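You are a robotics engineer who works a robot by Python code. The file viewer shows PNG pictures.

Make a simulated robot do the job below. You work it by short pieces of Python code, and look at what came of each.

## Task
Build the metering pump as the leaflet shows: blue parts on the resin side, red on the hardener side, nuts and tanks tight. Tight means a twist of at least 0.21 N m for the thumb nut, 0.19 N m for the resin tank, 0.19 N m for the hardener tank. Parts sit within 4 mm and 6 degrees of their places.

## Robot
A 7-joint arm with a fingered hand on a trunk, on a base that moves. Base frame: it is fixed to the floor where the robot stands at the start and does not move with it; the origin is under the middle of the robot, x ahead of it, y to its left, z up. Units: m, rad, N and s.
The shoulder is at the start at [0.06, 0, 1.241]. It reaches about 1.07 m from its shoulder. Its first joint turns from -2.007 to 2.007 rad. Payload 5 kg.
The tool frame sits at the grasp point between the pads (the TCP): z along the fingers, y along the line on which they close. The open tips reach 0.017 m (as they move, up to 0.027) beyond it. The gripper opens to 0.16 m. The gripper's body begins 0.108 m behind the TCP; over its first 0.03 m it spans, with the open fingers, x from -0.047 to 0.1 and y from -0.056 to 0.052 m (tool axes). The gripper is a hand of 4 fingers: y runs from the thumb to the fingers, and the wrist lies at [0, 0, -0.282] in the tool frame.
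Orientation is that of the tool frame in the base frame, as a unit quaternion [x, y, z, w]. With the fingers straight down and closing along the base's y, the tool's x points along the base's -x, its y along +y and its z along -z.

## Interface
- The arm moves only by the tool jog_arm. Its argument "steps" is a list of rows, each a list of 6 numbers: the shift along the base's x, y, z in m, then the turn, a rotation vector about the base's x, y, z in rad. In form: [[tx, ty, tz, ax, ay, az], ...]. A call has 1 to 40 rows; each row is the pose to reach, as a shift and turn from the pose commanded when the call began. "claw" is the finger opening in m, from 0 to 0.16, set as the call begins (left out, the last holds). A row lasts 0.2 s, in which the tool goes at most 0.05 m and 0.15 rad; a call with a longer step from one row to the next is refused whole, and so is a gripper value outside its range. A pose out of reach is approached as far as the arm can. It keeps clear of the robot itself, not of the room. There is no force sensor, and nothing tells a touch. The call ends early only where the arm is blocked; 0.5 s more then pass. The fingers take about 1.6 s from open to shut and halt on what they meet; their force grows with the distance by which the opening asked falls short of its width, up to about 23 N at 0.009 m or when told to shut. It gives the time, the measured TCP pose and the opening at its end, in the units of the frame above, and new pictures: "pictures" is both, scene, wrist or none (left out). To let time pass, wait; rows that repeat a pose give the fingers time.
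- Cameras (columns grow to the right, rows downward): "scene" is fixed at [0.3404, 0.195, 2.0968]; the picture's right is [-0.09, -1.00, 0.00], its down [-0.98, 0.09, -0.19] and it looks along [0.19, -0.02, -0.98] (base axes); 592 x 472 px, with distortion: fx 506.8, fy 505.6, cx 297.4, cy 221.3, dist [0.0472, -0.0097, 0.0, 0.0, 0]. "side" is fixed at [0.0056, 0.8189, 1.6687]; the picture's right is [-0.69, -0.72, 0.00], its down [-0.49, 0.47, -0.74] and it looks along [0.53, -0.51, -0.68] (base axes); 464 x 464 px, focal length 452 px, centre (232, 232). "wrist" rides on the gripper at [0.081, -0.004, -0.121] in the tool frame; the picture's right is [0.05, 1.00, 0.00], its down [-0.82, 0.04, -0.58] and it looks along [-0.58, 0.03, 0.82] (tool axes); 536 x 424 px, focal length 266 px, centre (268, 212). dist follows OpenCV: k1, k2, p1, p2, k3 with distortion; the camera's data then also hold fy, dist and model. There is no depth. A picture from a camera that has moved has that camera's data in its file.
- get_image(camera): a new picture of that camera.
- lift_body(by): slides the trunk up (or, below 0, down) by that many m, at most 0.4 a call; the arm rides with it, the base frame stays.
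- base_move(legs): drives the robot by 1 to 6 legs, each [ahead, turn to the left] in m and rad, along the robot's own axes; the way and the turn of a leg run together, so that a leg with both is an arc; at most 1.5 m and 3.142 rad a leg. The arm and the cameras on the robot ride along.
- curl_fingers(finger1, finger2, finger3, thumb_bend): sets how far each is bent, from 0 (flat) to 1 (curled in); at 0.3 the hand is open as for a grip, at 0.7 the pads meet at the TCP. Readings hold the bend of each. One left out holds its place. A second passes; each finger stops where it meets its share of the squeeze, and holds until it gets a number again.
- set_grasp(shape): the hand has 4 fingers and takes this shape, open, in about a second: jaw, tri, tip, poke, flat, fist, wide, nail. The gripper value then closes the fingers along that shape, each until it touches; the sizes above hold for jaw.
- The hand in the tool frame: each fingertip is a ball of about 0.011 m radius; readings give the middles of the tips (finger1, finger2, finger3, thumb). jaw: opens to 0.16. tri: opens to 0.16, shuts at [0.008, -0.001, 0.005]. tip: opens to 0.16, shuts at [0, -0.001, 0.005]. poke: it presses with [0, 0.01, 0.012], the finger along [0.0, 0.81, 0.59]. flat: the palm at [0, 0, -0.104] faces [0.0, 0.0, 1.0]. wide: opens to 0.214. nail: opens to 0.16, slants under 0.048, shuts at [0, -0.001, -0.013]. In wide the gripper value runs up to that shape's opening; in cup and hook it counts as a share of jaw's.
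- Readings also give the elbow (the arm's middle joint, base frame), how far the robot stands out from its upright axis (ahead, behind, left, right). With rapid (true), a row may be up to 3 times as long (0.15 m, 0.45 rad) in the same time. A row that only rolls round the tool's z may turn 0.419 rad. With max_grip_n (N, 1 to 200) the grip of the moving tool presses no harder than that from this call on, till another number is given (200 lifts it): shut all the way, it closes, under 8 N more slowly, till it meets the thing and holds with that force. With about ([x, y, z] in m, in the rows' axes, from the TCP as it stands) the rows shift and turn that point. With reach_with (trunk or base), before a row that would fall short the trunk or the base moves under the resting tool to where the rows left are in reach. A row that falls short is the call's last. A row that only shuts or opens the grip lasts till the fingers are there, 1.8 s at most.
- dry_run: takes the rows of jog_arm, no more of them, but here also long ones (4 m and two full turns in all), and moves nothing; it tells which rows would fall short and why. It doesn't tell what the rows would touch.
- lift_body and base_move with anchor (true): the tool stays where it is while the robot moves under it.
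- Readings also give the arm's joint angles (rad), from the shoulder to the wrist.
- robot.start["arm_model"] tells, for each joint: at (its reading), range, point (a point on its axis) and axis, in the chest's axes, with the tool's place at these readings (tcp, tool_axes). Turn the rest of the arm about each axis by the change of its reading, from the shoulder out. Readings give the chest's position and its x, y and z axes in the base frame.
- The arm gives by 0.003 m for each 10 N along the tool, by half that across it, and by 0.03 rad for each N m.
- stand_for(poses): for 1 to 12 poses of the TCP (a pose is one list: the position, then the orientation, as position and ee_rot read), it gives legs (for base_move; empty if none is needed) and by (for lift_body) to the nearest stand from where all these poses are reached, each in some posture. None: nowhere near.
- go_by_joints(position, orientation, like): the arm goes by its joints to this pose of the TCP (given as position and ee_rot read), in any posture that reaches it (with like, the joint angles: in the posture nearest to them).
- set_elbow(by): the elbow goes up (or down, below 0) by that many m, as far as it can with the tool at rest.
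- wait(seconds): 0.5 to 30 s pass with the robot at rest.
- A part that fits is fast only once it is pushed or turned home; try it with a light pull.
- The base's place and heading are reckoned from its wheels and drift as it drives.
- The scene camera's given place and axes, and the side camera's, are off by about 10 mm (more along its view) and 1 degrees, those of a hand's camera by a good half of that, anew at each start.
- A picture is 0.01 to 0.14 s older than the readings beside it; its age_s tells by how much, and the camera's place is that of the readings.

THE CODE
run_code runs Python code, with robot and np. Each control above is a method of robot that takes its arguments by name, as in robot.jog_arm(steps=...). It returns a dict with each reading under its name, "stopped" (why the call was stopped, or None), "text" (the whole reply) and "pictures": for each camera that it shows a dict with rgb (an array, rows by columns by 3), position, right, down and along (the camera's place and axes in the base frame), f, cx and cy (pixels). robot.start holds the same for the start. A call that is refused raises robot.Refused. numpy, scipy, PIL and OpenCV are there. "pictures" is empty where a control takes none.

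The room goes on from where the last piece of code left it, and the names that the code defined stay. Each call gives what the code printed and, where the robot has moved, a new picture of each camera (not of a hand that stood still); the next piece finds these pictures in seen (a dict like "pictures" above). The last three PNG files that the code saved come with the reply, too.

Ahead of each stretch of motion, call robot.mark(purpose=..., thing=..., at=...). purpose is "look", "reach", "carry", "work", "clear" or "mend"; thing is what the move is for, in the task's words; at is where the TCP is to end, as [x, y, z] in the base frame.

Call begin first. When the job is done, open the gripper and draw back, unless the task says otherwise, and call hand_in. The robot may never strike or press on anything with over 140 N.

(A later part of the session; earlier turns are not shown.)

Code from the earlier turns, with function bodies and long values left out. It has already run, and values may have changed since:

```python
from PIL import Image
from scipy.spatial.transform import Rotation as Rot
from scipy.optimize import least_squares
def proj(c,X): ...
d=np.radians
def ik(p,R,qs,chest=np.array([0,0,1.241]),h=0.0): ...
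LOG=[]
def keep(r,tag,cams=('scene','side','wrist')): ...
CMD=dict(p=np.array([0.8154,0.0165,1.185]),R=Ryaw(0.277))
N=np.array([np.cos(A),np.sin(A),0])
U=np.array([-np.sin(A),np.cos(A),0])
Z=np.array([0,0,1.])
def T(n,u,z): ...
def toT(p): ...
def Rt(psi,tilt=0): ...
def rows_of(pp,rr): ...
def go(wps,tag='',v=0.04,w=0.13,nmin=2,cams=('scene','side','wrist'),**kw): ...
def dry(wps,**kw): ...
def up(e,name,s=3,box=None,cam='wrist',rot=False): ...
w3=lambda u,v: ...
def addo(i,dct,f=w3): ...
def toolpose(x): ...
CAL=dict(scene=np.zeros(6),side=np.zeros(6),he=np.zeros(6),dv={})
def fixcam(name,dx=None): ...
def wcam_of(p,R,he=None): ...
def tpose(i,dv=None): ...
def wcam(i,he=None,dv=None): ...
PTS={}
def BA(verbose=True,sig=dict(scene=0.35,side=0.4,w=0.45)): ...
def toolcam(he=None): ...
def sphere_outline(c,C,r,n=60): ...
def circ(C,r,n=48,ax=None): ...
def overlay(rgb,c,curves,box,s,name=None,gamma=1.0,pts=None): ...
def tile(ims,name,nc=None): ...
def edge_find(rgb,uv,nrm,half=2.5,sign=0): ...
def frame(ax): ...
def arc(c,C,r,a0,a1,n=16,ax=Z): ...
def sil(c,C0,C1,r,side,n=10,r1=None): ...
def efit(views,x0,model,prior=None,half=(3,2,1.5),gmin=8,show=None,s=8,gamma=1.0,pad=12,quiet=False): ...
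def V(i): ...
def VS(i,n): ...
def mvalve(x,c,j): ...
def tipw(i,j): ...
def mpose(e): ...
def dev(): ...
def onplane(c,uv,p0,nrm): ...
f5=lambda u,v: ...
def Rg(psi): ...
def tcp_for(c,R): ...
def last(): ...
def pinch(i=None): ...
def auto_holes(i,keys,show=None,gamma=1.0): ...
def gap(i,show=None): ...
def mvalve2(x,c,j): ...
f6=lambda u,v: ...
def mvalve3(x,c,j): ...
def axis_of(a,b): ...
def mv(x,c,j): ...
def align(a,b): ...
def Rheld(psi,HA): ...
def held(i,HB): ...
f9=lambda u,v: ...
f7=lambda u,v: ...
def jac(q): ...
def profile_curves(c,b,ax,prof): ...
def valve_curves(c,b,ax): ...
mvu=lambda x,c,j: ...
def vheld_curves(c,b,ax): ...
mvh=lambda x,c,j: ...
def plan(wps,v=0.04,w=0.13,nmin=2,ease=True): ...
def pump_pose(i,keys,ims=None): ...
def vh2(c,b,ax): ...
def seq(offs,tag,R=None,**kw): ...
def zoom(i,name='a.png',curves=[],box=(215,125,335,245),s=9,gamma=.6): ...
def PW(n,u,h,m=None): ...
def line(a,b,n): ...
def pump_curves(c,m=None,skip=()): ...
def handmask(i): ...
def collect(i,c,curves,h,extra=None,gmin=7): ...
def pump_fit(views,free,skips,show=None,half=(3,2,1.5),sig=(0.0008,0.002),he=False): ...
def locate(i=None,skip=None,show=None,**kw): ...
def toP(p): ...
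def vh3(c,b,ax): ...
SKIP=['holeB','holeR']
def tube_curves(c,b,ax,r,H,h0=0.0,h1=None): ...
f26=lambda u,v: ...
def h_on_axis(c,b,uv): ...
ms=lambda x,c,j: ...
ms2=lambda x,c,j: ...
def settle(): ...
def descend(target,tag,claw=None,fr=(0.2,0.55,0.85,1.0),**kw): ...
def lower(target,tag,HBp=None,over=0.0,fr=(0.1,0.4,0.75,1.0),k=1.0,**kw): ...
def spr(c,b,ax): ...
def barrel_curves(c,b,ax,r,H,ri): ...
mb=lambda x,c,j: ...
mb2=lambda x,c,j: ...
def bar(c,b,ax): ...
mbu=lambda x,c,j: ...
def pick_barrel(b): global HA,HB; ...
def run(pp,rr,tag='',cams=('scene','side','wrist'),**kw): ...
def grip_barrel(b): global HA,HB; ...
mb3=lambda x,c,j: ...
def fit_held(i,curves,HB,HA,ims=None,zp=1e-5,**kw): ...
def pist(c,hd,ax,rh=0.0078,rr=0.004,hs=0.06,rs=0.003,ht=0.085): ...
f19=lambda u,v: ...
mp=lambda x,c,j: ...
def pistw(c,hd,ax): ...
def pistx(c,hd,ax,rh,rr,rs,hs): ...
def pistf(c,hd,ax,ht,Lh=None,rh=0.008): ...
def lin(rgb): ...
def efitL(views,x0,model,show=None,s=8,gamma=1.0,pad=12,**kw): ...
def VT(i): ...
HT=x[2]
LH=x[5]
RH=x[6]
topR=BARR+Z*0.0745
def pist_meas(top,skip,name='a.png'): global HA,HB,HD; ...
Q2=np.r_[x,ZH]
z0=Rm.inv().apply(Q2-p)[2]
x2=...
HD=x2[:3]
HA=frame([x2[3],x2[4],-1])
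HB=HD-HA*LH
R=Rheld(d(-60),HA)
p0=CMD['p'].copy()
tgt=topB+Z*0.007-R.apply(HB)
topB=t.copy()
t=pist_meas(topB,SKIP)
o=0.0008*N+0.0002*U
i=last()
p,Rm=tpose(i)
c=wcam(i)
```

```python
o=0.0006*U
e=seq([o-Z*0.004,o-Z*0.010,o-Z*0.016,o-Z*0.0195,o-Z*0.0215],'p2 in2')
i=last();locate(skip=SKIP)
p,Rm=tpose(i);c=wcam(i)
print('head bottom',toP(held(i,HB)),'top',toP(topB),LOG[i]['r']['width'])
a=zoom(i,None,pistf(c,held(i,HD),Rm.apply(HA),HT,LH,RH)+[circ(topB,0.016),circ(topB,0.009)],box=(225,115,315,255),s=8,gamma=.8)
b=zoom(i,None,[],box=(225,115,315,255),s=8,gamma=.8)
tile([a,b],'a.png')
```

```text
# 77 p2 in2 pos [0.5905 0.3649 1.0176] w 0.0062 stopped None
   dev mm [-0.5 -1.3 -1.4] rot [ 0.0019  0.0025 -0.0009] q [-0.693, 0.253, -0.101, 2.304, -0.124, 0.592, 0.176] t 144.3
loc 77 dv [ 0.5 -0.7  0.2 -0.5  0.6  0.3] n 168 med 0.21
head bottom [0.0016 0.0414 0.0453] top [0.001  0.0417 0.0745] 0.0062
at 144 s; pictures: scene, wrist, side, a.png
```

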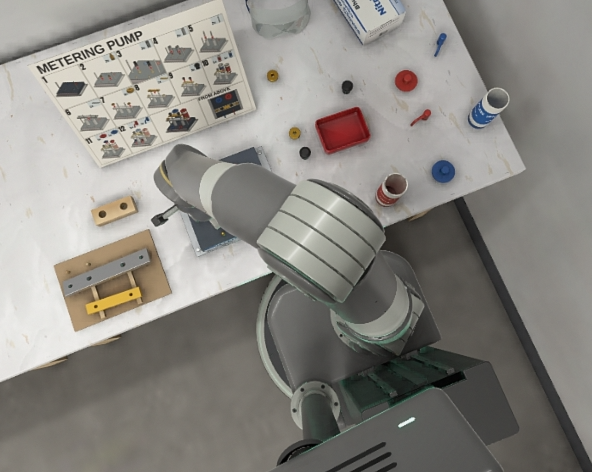

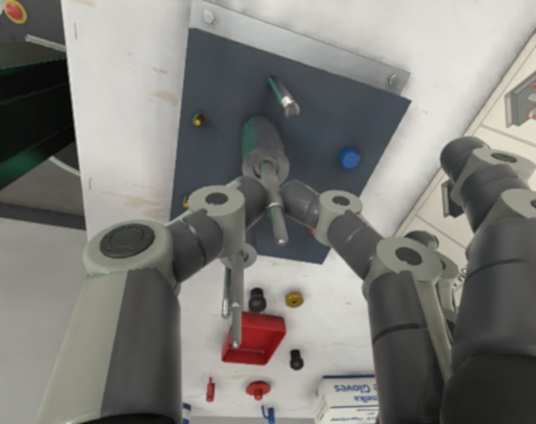

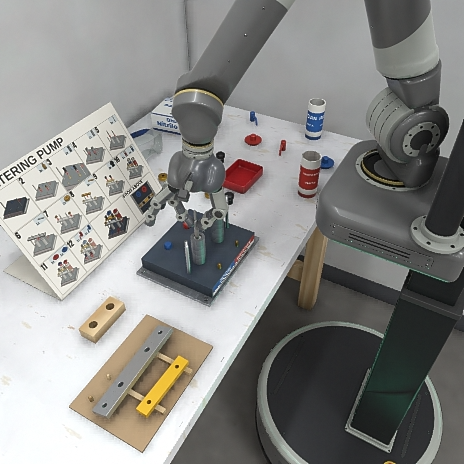

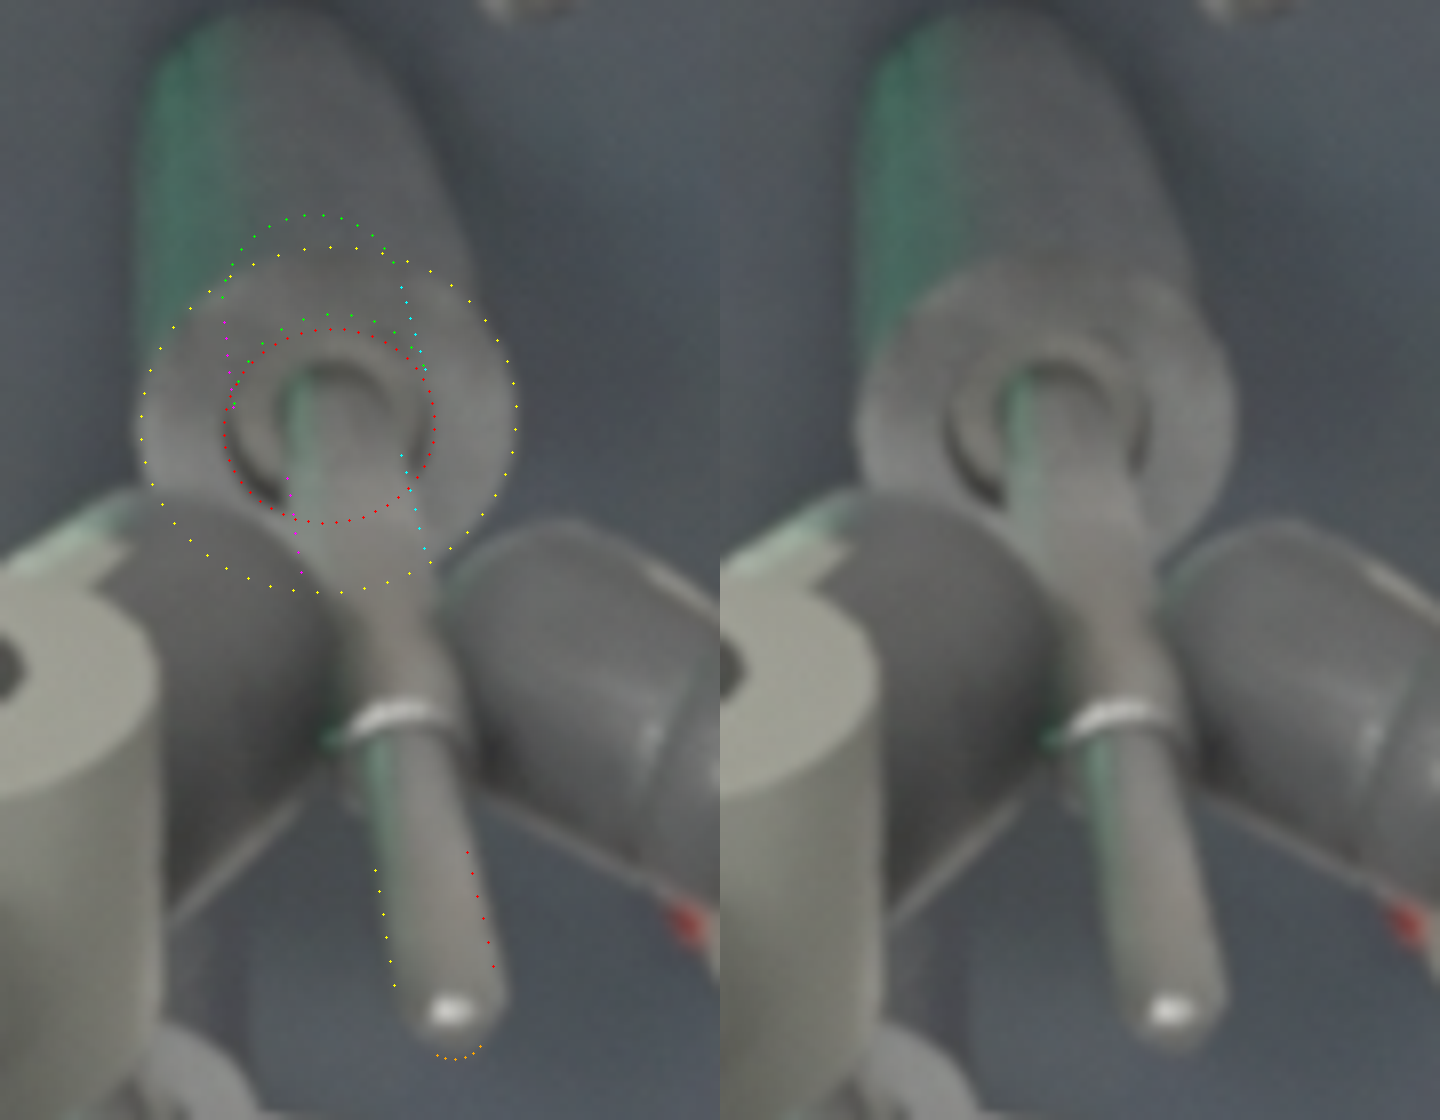

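```python
robot.mark(purpose='clear',thing='piston in the resin barrel',at=list(CMD['p']))
e=seq([Z*0],'p2 rel',claw=0.03)
i=last();locate(skip=SKIP)
c=wcam(i)
def pstem(c,hd,ax): return [sil(c,hd+ax*0.02,hd+ax*0.052,.0048,1,8),sil(c,hd+ax*0.02,hd+ax*0.052,.0048,-1,8),sil(c,hd+ax*0.064,hd+ax*0.077,.0029,1,6),sil(c,hd+ax*0.064,hd+ax*0.077,.0029,-1,6),arc(c,hd+ax*HT,0.0016,130,230,6,ax),arc(c,hd+ax*0.0563,0.0048,-80,80,9,ax)]
a=zoom(i,None,pstem(c,topB-Z*0.003,Z)+pstem(c,topR-Z*0.003,Z)+[circ(topB,0.016),circ(topB,0.009)],box=(210,125,310,365),s=5,gamma=.8)
b=zoom(i,None,[],box=(210,125,310,365),s=5,gamma=.8)
b2=zoom(i-1,None,[],box=(210,125,310,365),s=5,gamma=.8)
tile([a,b,b2],'a.png')
```

```text
# 78 p2 rel pos [0.5901 0.365  1.0174] w 0.0304 stopped None
   dev mm [-0.9 -1.2 -1.6] rot [ 0.0009  0.0008 -0.001 ] q [-0.693, 0.251, -0.101, 2.306, -0.122, 0.59, 0.176] t 145.8
loc 78 dv [ 0.4 -0.4  0.2 -0.5  1.   0.9] n 182 med 0.24
at 146 s; pictures: scene, wrist, side, a.png
```

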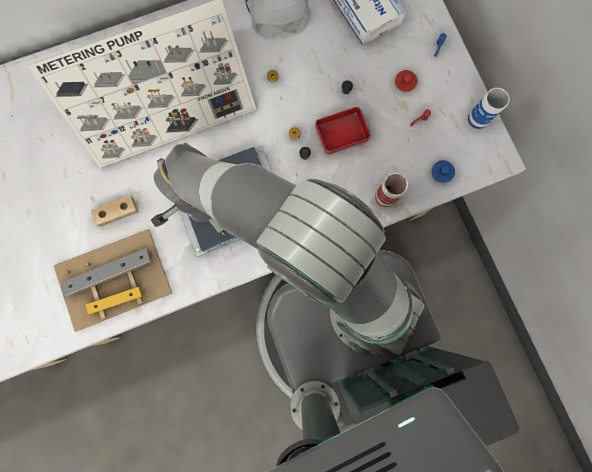

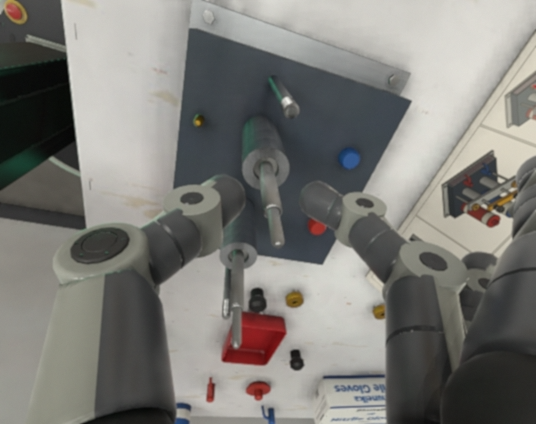

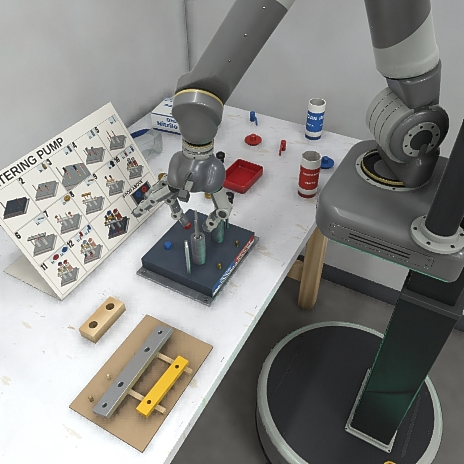

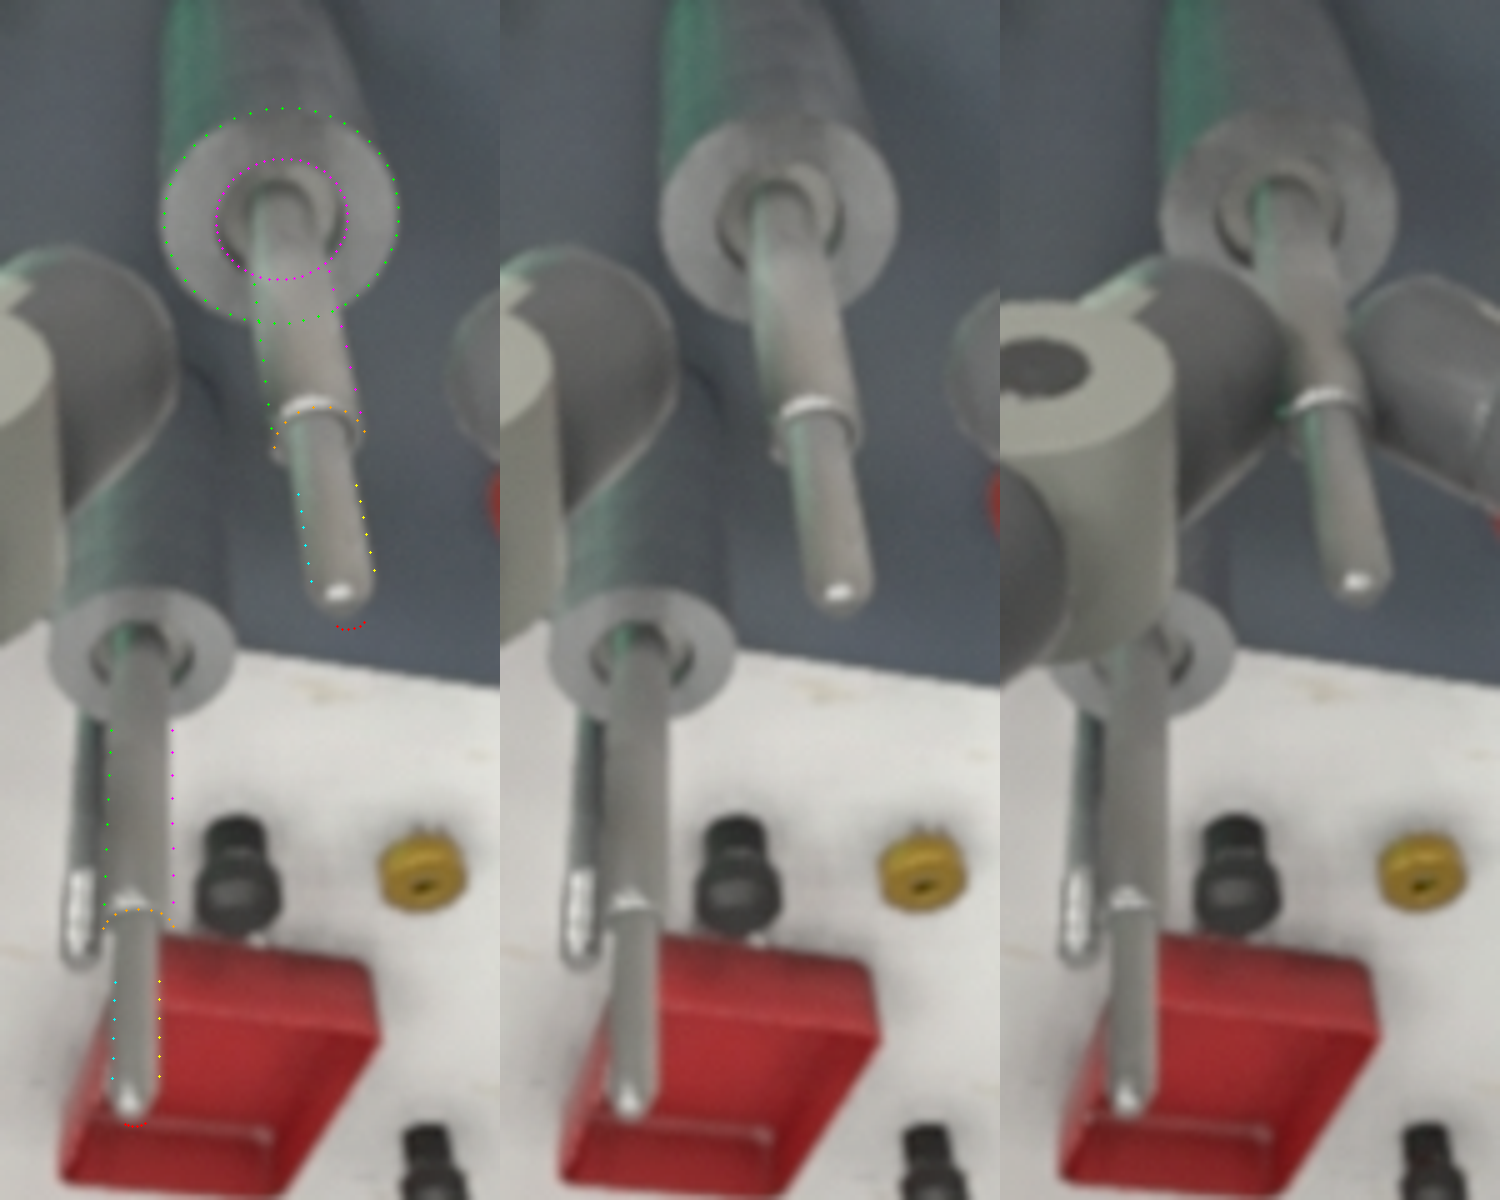

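```python
PISB=topB-Z*0.0035
for k,e in enumerate(LOG):
    if 'wrist' in e['pics']:
        c=wcam(k);pts=np.array([PTS['br1'],PTS['br4']]);uv=proj(c,pts);dep=(pts-c['position'])@c['along']
        vis=[(0<a[0]<536 and 0<a[1]<424 and z>0) for a,z in zip(uv,dep)]
        if any(vis): print(k,e['tag'],uv.round(0).tolist(),dep.round(2))
print({k:toT(v).round(4).tolist() for k,v in PTS.items()})
```

```text
4 above v2 [[463.0, -349.0], [354.0, 146.0]] [0.09 0.19]
5 near v2 [[573.0, -525.0], [373.0, 178.0]] [0.06 0.16]
6 near v2b [[567.0, 72.0], [283.0, 235.0]] [0.14 0.19]
7 at v2 [[489.0, 247.0], [239.0, 254.0]] [0.19 0.17]
8 grip v2 [[487.0, 245.0], [237.0, 253.0]] [0.19 0.18]
10 over v2 [[468.0, 230.0], [236.0, 238.0]] [0.2  0.19]
11 at v2 again [[486.0, 242.0], [236.0, 253.0]] [0.19 0.17]
12 unload [[476.0, 230.0], [238.0, 254.0]] [0.2  0.17]
13 grip v2 [[473.0, 230.0], [234.0, 254.0]] [0.2  0.17]
14 lift v2 [[465.0, 221.0], [238.0, 242.0]] [0.21 0.18]
19 over v1 [[567.0, 130.0], [280.0, 120.0]] [0.16 0.14]
20 at v1 [[601.0, 140.0], [288.0, 131.0]] [0.15 0.13]
21 grip v1 [[599.0, 142.0], [287.0, 133.0]] [0.15 0.13]
22 lift v1 [[576.0, 132.0], [288.0, 123.0]] [0.16 0.14]
26 over s1 [[308.0, 128.0], [-83.0, -117.0]] [0.16 0.1 ]
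27 at s1 [[307.0, 137.0], [-188.0, -167.0]] [0.14 0.08]
28 grip s1 [[311.0, 139.0], [-191.0, -169.0]] [0.13 0.07]
29 lift s1 [[301.0, 122.0], [-109.0, -137.0]] [0.15 0.09]
34 over s2 [[363.0, 124.0], [36.0, 74.0]] [0.16 0.13]
35 at s2 [[374.0, 146.0], [-2.0, 92.0]] [0.14 0.12]
36 grip s2 [[376.0, 142.0], [-7.0, 87.0]] [0.14 0.11]
37 lift s2 [[362.0, 124.0], [49.0, 76.0]] [0.16 0.14]
59 over q1 [[28.0, -91.0], [121.0, 187.0]] [0.15 0.25]
60 at q1 [[-68.0, -138.0], [92.0, 219.0]] [0.1  0.21]
61 grip q1 [[-67.0, -133.0], [91.0, 221.0]] [0.11 0.21]
62 lift q1 [[11.0, -93.0], [114.0, 193.0]] [0.14 0.24]
70 p2 hover [[-35.0, -275.0], [101.0, 128.0]] [0.12 0.22]
71 p2 down [[-202.0, -445.0], [65.0, 156.0]] [0.07 0.17]
72 p2 grip [[-199.0, -442.0], [65.0, 156.0]] [0.07 0.17]
73 p2 lift [[-52.0, -288.0], [96.0, 133.0]] [0.11 0.21]
{'br1': [0.6337, 0.5595, 0.8813], 'br2': [0.6351, 0.5134, 0.8814], 'br3': [0.6376, 0.4299, 0.8815], 'br4': [0.6387, 0.3836, 0.8818], 'cBL': [0.7924, 0.2446, 0.8964], 'cBR': [0.7949, 0.0363, 0.8964], 'cFL': [0.5985, 0.2423, 0.896], 'cFR': [0.601, 0.0355, 0.8963], 'card1': [0.6994, 0.5892, 0.8612], 'card2': [0.7034, 0.3496, 0.8613], 'card3': [0.5326, 0.3485, 0.8612], 'card4': [0.5303, 0.5872, 0.8612], 'cyl1': [0.9149, -0.1658, 0.931], 'cyl2': [0.6235, -0.1485, 0.931], 'holeB': [0.669, 0.1812, 0.8967], 'holeR': [0.6697, 0.0973, 0.8966], 'kn1': [0.8655, -0.2451, 0.885], 'kn2': [0.7393, -0.0789, 0.8837], 'lfR': [0.8985, -0.0075, 0.8609], 'lidB': [0.5704, -0.3826, 0.8859], 'lidR': [0.8284, -0.3966, 0.8833], 'nipB': [0.6158, 0.1806, 0.9098], 'nipR': [0.6166, 0.0971, 0.9096], 'nut1': [0.9666, -0.0784, 0.8717], 'nut2': [0.8005, -0.0749, 0.8718], 'p1': [0.7716, 0.4368, 0.9641], 'p2': [0.7711, 0.3828, 0.9641], 'rodBtop': [0.6681, 0.2272, 0.9974], 'rodRtop': [0.6696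, 0.0523, 0.9972], 'sp1': [0.6713, 0.5576, 0.8976], 'sp2': [0.6707, 0.5091, 0.8975], 'spoB': [0.8971, -0.5239, 0.8882], 'spoR': [0.722, -0.403, 0.8885], 'st1': [0.9056, -0.0788, 0.8566], 'studB': [0.7589, 0.1819, 0.9059], 'studR': [0.7597, 0.0981, 0.9061], 'tankB': [0.6679, -0.5321, 0.9798], 'tankR': [0.5654, -0.2308, 0.9798], 'yk1': [0.5658, 0.5175, 0.8853], 'yk2': [0.5623, 0.4332, 0.8853], 'brBF': [0.6178, 0.3665, 0.8806], 'brTB': [0.6568, 0.3676, 0.8756], 'brTF': [0.6203, 0.3672, 0.8898], 'dw1': [0.5372, 0.4185, 0.8732], 'dw2': [0.5371, 0.4281, 0.873], 'ykc': [0.5735, 0.411, 0.885], 'ykf': [0.5496, 0.4121, 0.8852]}
at 146 s; pictures: none, as the robot has not moved
```

```python
tile([Image.fromarray(LOG[k]['pics']['wrist']['rgb']).resize((938,742),Image.BICUBIC) for k in (6,14,22,37)],'a.png',2)
tile([Image.fromarray(LOG[k]['pics']['wrist']['rgb']).resize((938,742),Image.BICUBIC) for k in (4,29,59,60)],'b.png',2)
ims=[Image.fromarray(LOG[k]['pics']['side']['rgb']).crop((60,300,220,460)).resize((960,960),Image.BICUBIC) for k in (0,78) if 'side' in LOG[k]['pics']]
tile(ims,'c.png')
```

```text
at 146 s; pictures: a.png, b.png, c.png
```

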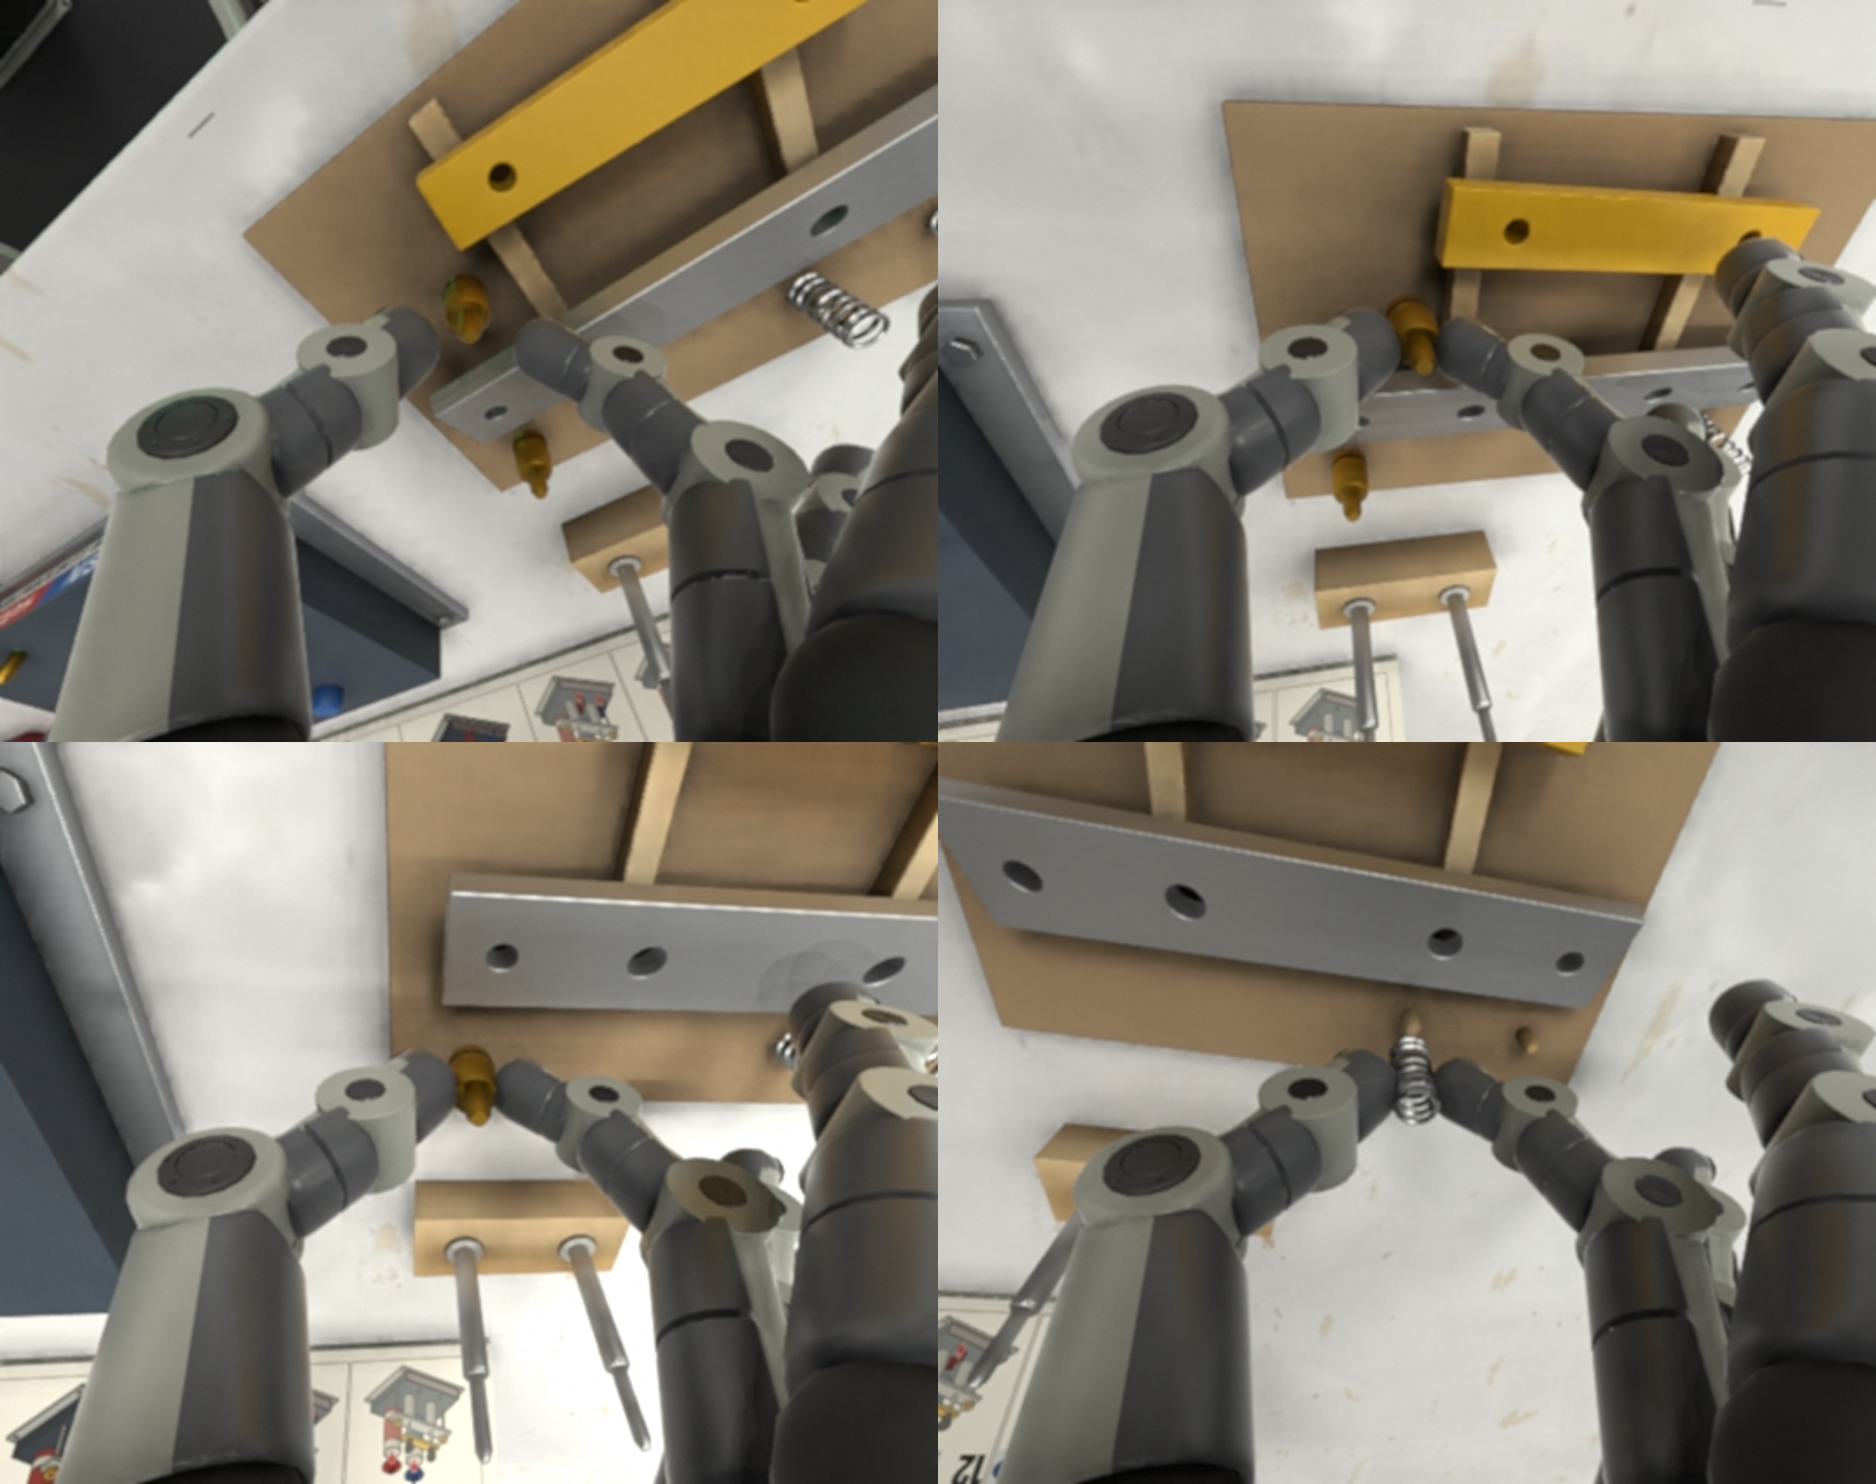

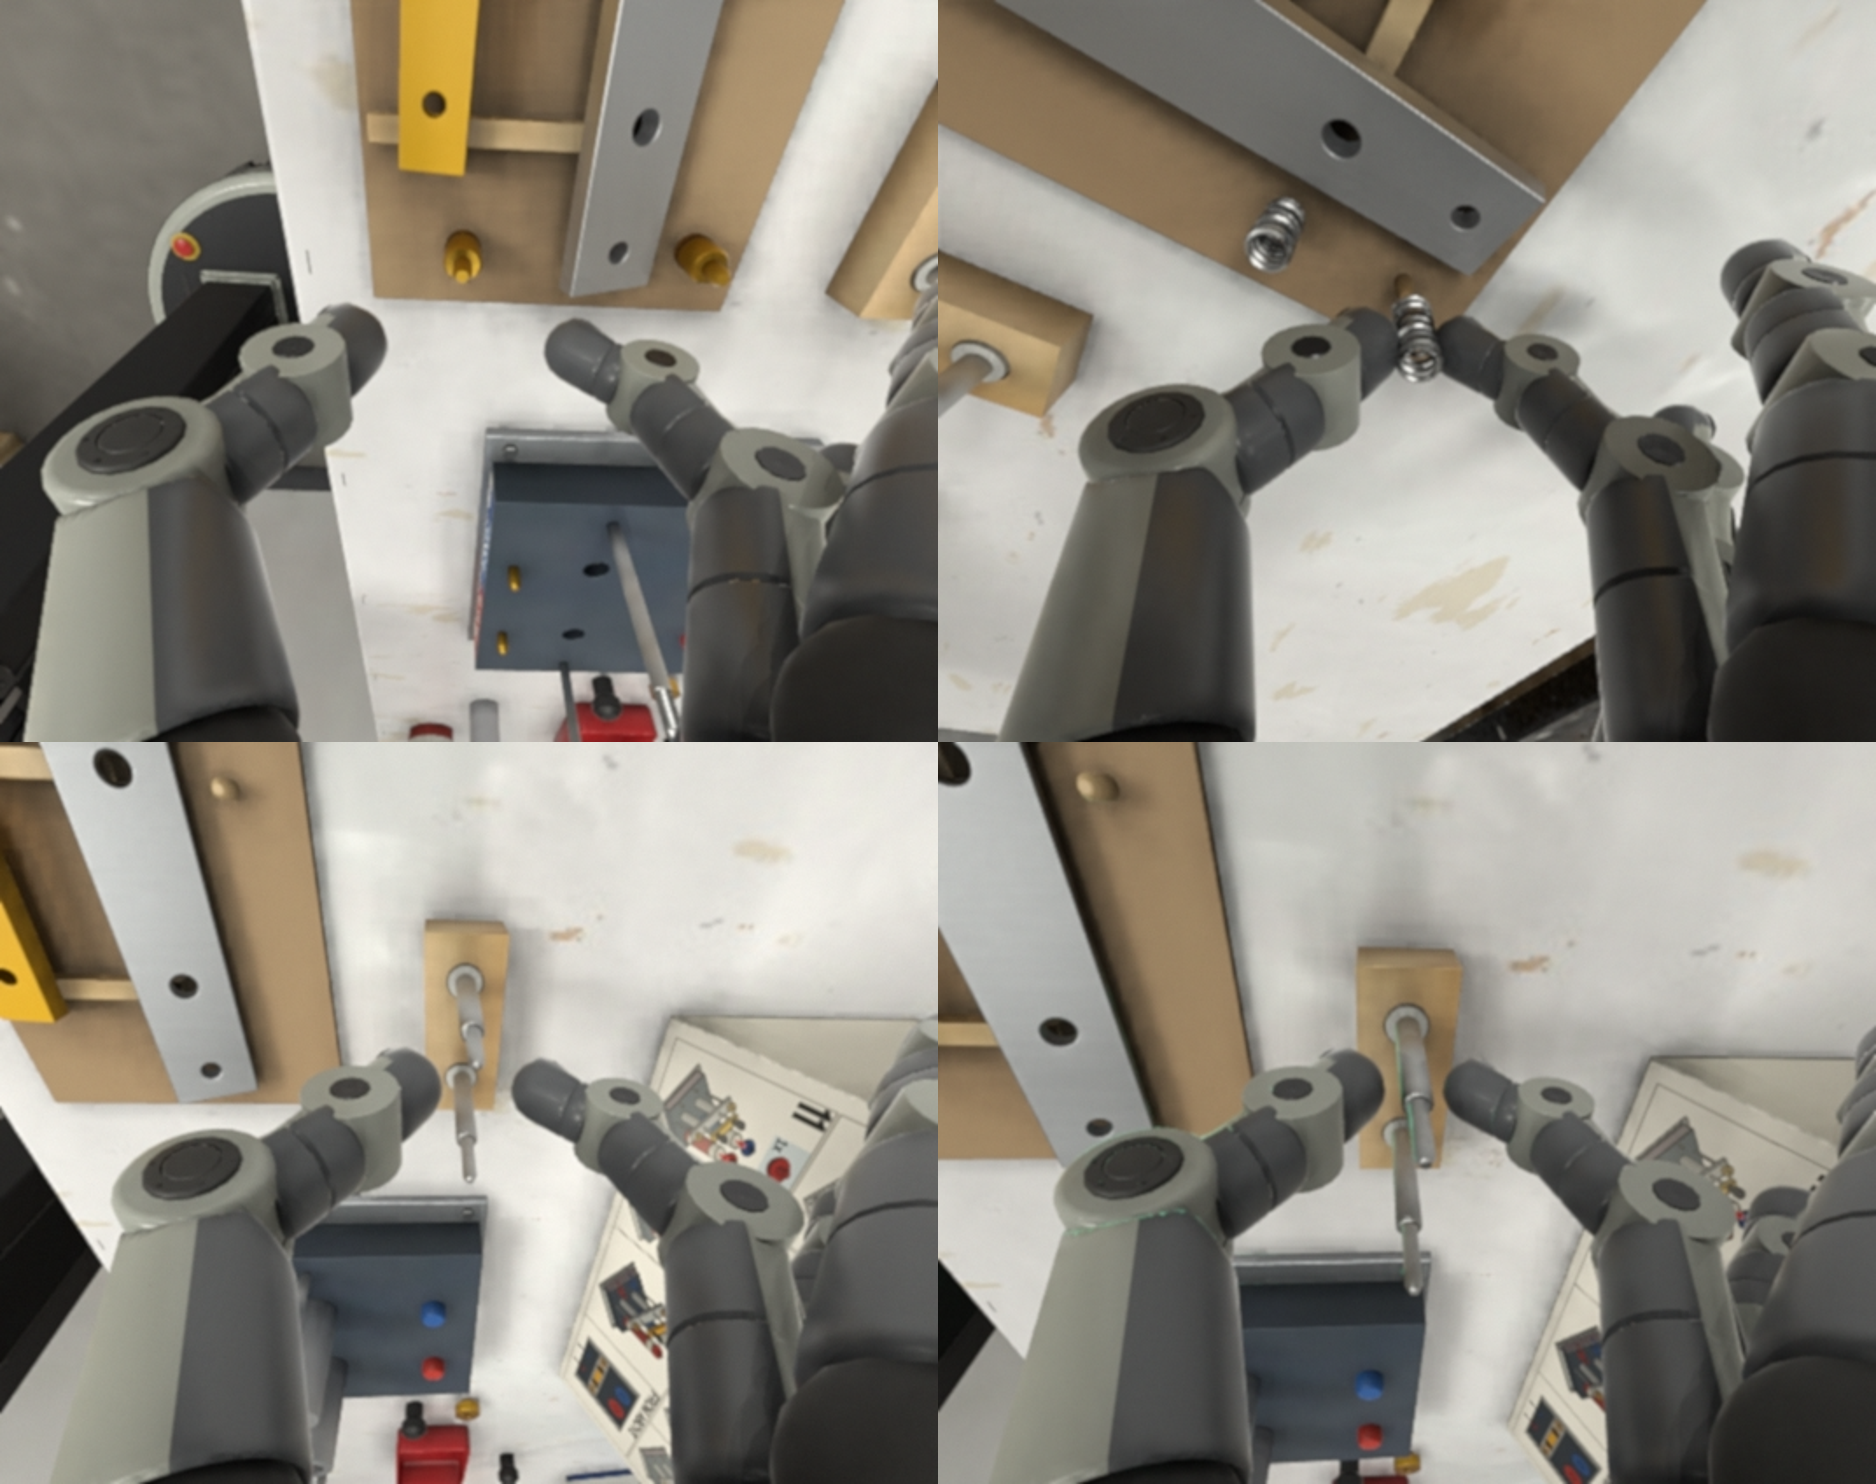

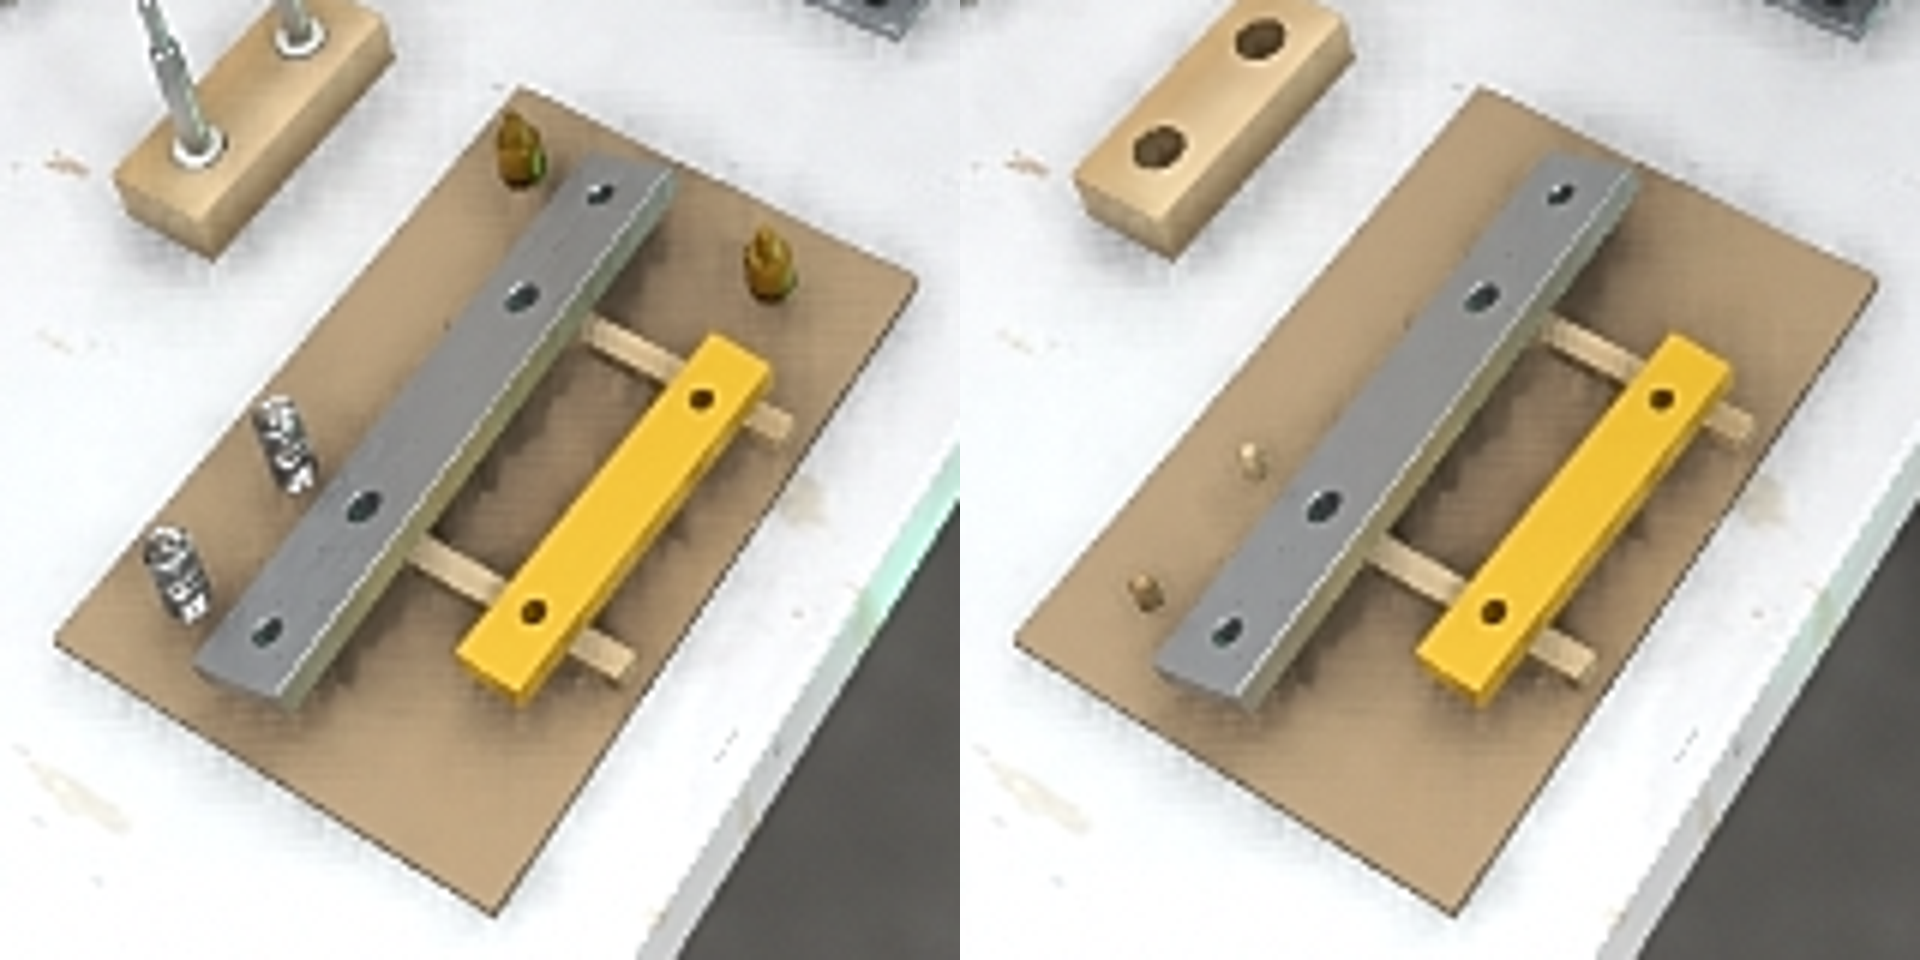

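```python
RT0=Rot.from_matrix(np.c_[N,U,Z])
def bar_curves(c,C,R,G,vis=None):
    """C: centre of the top face; R: columns (across=n, along=u, normal); G: dict"""
    b,a,m=R.as_matrix().T;L,W,H=G['L']/2,G['W']/2,G['H'];out={}
    def ln(p,q,n): return p+np.linspace(0.04,0.96,n)[:,None]*(q-p)
    for s,nm in ((1,'b'),(-1,'f')):
        out['t'+nm]=ln(C+s*W*b-L*a,C+s*W*b+L*a,50)
        out['b'+nm]=ln(C+s*W*b-L*a-H*m,C+s*W*b+L*a-H*m,50)
    for s,nm in ((1,'l'),(-1,'r')):
        out['t'+nm]=ln(C+s*L*a-W*b,C+s*L*a+W*b,14)
        out['b'+nm]=ln(C+s*L*a-W*b-H*m,C+s*L*a+W*b-H*m,14)
    for j,(u,r) in enumerate(G['holes']):
        t=np.linspace(0,2*np.pi,21)[:-1];out['h%d'%j]=C+u*a+r*(np.outer(np.cos(t),a)+np.outer(np.sin(t),b))
    if vis is None:
        v=c['position']-C;vis=[k for k in out if k[0]!='b']
        if v@b>W+0.012: vis.append('bb')
        if -v@b>W+0.012: vis.append('bf')
        if v@a>L+0.012: vis.append('bl')
        if -v@a>L+0.012: vis.append('br')
    return {k:out[k] for k in vis}
def mfit(views,x0,model,prior,half=(3,2,1.5),gmin=3,show=None,s=3,dvs=True,sig=(0.0007,0.002),gamma=.8):
    """views: list of (logindex,cam); model(x,cam)->dict of curves; per-view pose corrections"""
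    x0=np.array(x0,float);n=len(x0);x=np.r_[x0,np.zeros(6*len(views) if dvs else 0)]
    def cam(x,j):
        i,nm=views[j]
        if nm=='tool': return toolcam()
        if nm!='wrist': return fixcam(nm)
        return wcam(i,None,CAL['dv'].get(i,np.zeros(6))+(x[n+6*j:n+6*j+6] if dvs else 0))
    for h in half:
        tg=[]
        for j,(i,nm) in enumerate(views):
            c=cam(x,j);cv=model(x[:n],c,None);rgb=LOG[i]['pics']['wrist' if nm=='tool' else nm]['rgb'];uvs=[];ns=[]
            for q in cv.values():
                uv=proj(c,q);t=np.gradient(uv,axis=0);t/=np.linalg.norm(t,axis=1)[:,None]+1e-12;uvs.append(uv);ns.append(np.c_[t[:,1],-t[:,0]])
            uv=np.vstack(uvs);nr=np.vstack(ns);X=np.vstack(list(cv.values()))
            ok=(uv[:,0]>6)&(uv[:,0]<rgb.shape[1]-7)&(uv[:,1]>6)&(uv[:,1]<rgb.shape[0]-7)&((X-c['position'])@c['along']>0.02)
            uv[~ok]=50
            if nm in('wrist','tool'):
                mk=HM(i);ok&=~mk[uv[:,1].round().astype(int),uv[:,0].round().astype(int)]
            ep,g=edge_find(lin(rgb),uv,nr,h);tg.append((ep,nr,(ok&(g>gmin))*1.0,list(cv)))
        def f(x):
            res=[]
            for j in range(len(views)):
                c=cam(x,j);ep,nr,w,ks=tg[j];X=np.vstack(list(model(x[:n],c,ks).values()))[w>0]
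                if len(X)==0: continue
                r=((proj(c,X)-ep[w>0])*nr[w>0]).sum(1)/0.3;res.append(np.sign(r)*np.sqrt(np.log1p(r*r))*0.6)
            res.append((x[:n]-x0)/np.array(prior))
            if dvs: res.append(x[n:]/np.tile(np.r_[[sig[0]]*3,[sig[1]]*3],len(views)))
            return np.concatenate(res)
        so=least_squares(f,x,x_scale=0.001,max_nfev=20);x=so.x
    sd=np.sqrt(np.diag(np.linalg.pinv(so.jac.T@so.jac)))[:n]
    print('mfit',x[:n].round(4),'sd',(1000*sd).round(2),'n',[int(t[2].sum()) for t in tg])
    if show is not None:
        for j,(i,nm) in enumerate(views):
            c=cam(x,j);ep,nr,w,ks=tg[j];X=np.vstack(list(model(x[:n],c,ks).values()))[w>0];uv=proj(c,X);rgb=LOG[i]['pics']['wrist' if nm=='tool' else nm]['rgb']
            lo=np.maximum(uv.min(0)-12,0);hi=np.minimum(uv.max(0)+12,rgb.shape[1::-1]);show.append(overlay(rgb,c,[X],(*lo,*hi),s,gamma=gamma))
    return x[:n]
```

```text
at 146 s; pictures: none, as the robot has not moved
```

```python
def HM(i):
    x=LOG[i]
    if 'mask' not in x: x['mask']=handmask(i)
    return x['mask']>0
def brG(x): return dict(L=x[6],W=x[7],H=x[8],holes=[(x[9],x[11]),(x[10],x[12]),(-x[10],x[12]),(-x[9],x[11])])
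def brR(x): return RT0*Rot.from_euler('ZXY',[x[5],x[3],x[4]])
def mbr(x,c,vis): return bar_curves(c,T(*x[:3]),brR(x),brG(x),vis)
x0=[0.6363,0.4716,0.8817,0,d(21),0.028,0.21,0.040,0.010,0.088,0.042,0.0043,0.0053]
ims=[]
vs=[(k,'wrist') for k in (4,6,22,26,29,34,37,59,62,70,71)]
xb=mfit(vs,x0,mbr,[.01]*3+[.1]*3+[.01]*7,half=(4,3,2,1.5),show=ims,s=2)
tile(ims[:6],'a.png',2);tile(ims[6:],'b.png',2)
```

```text
mfit [ 0.6362  0.4717  0.881  -0.0122  0.3622  0.0218  0.2088  0.0393  0.009   0.0877  0.0419  0.0048  0.006 ] sd [0.22 0.22 0.44 1.12 1.96 0.7  0.47 0.09 0.06 0.2  0.1  0.03 0.03] n [121, 150, 168, 130, 127, 237, 236, 178, 176, 122, 86]
at 146 s; pictures: a.png, b.png
```

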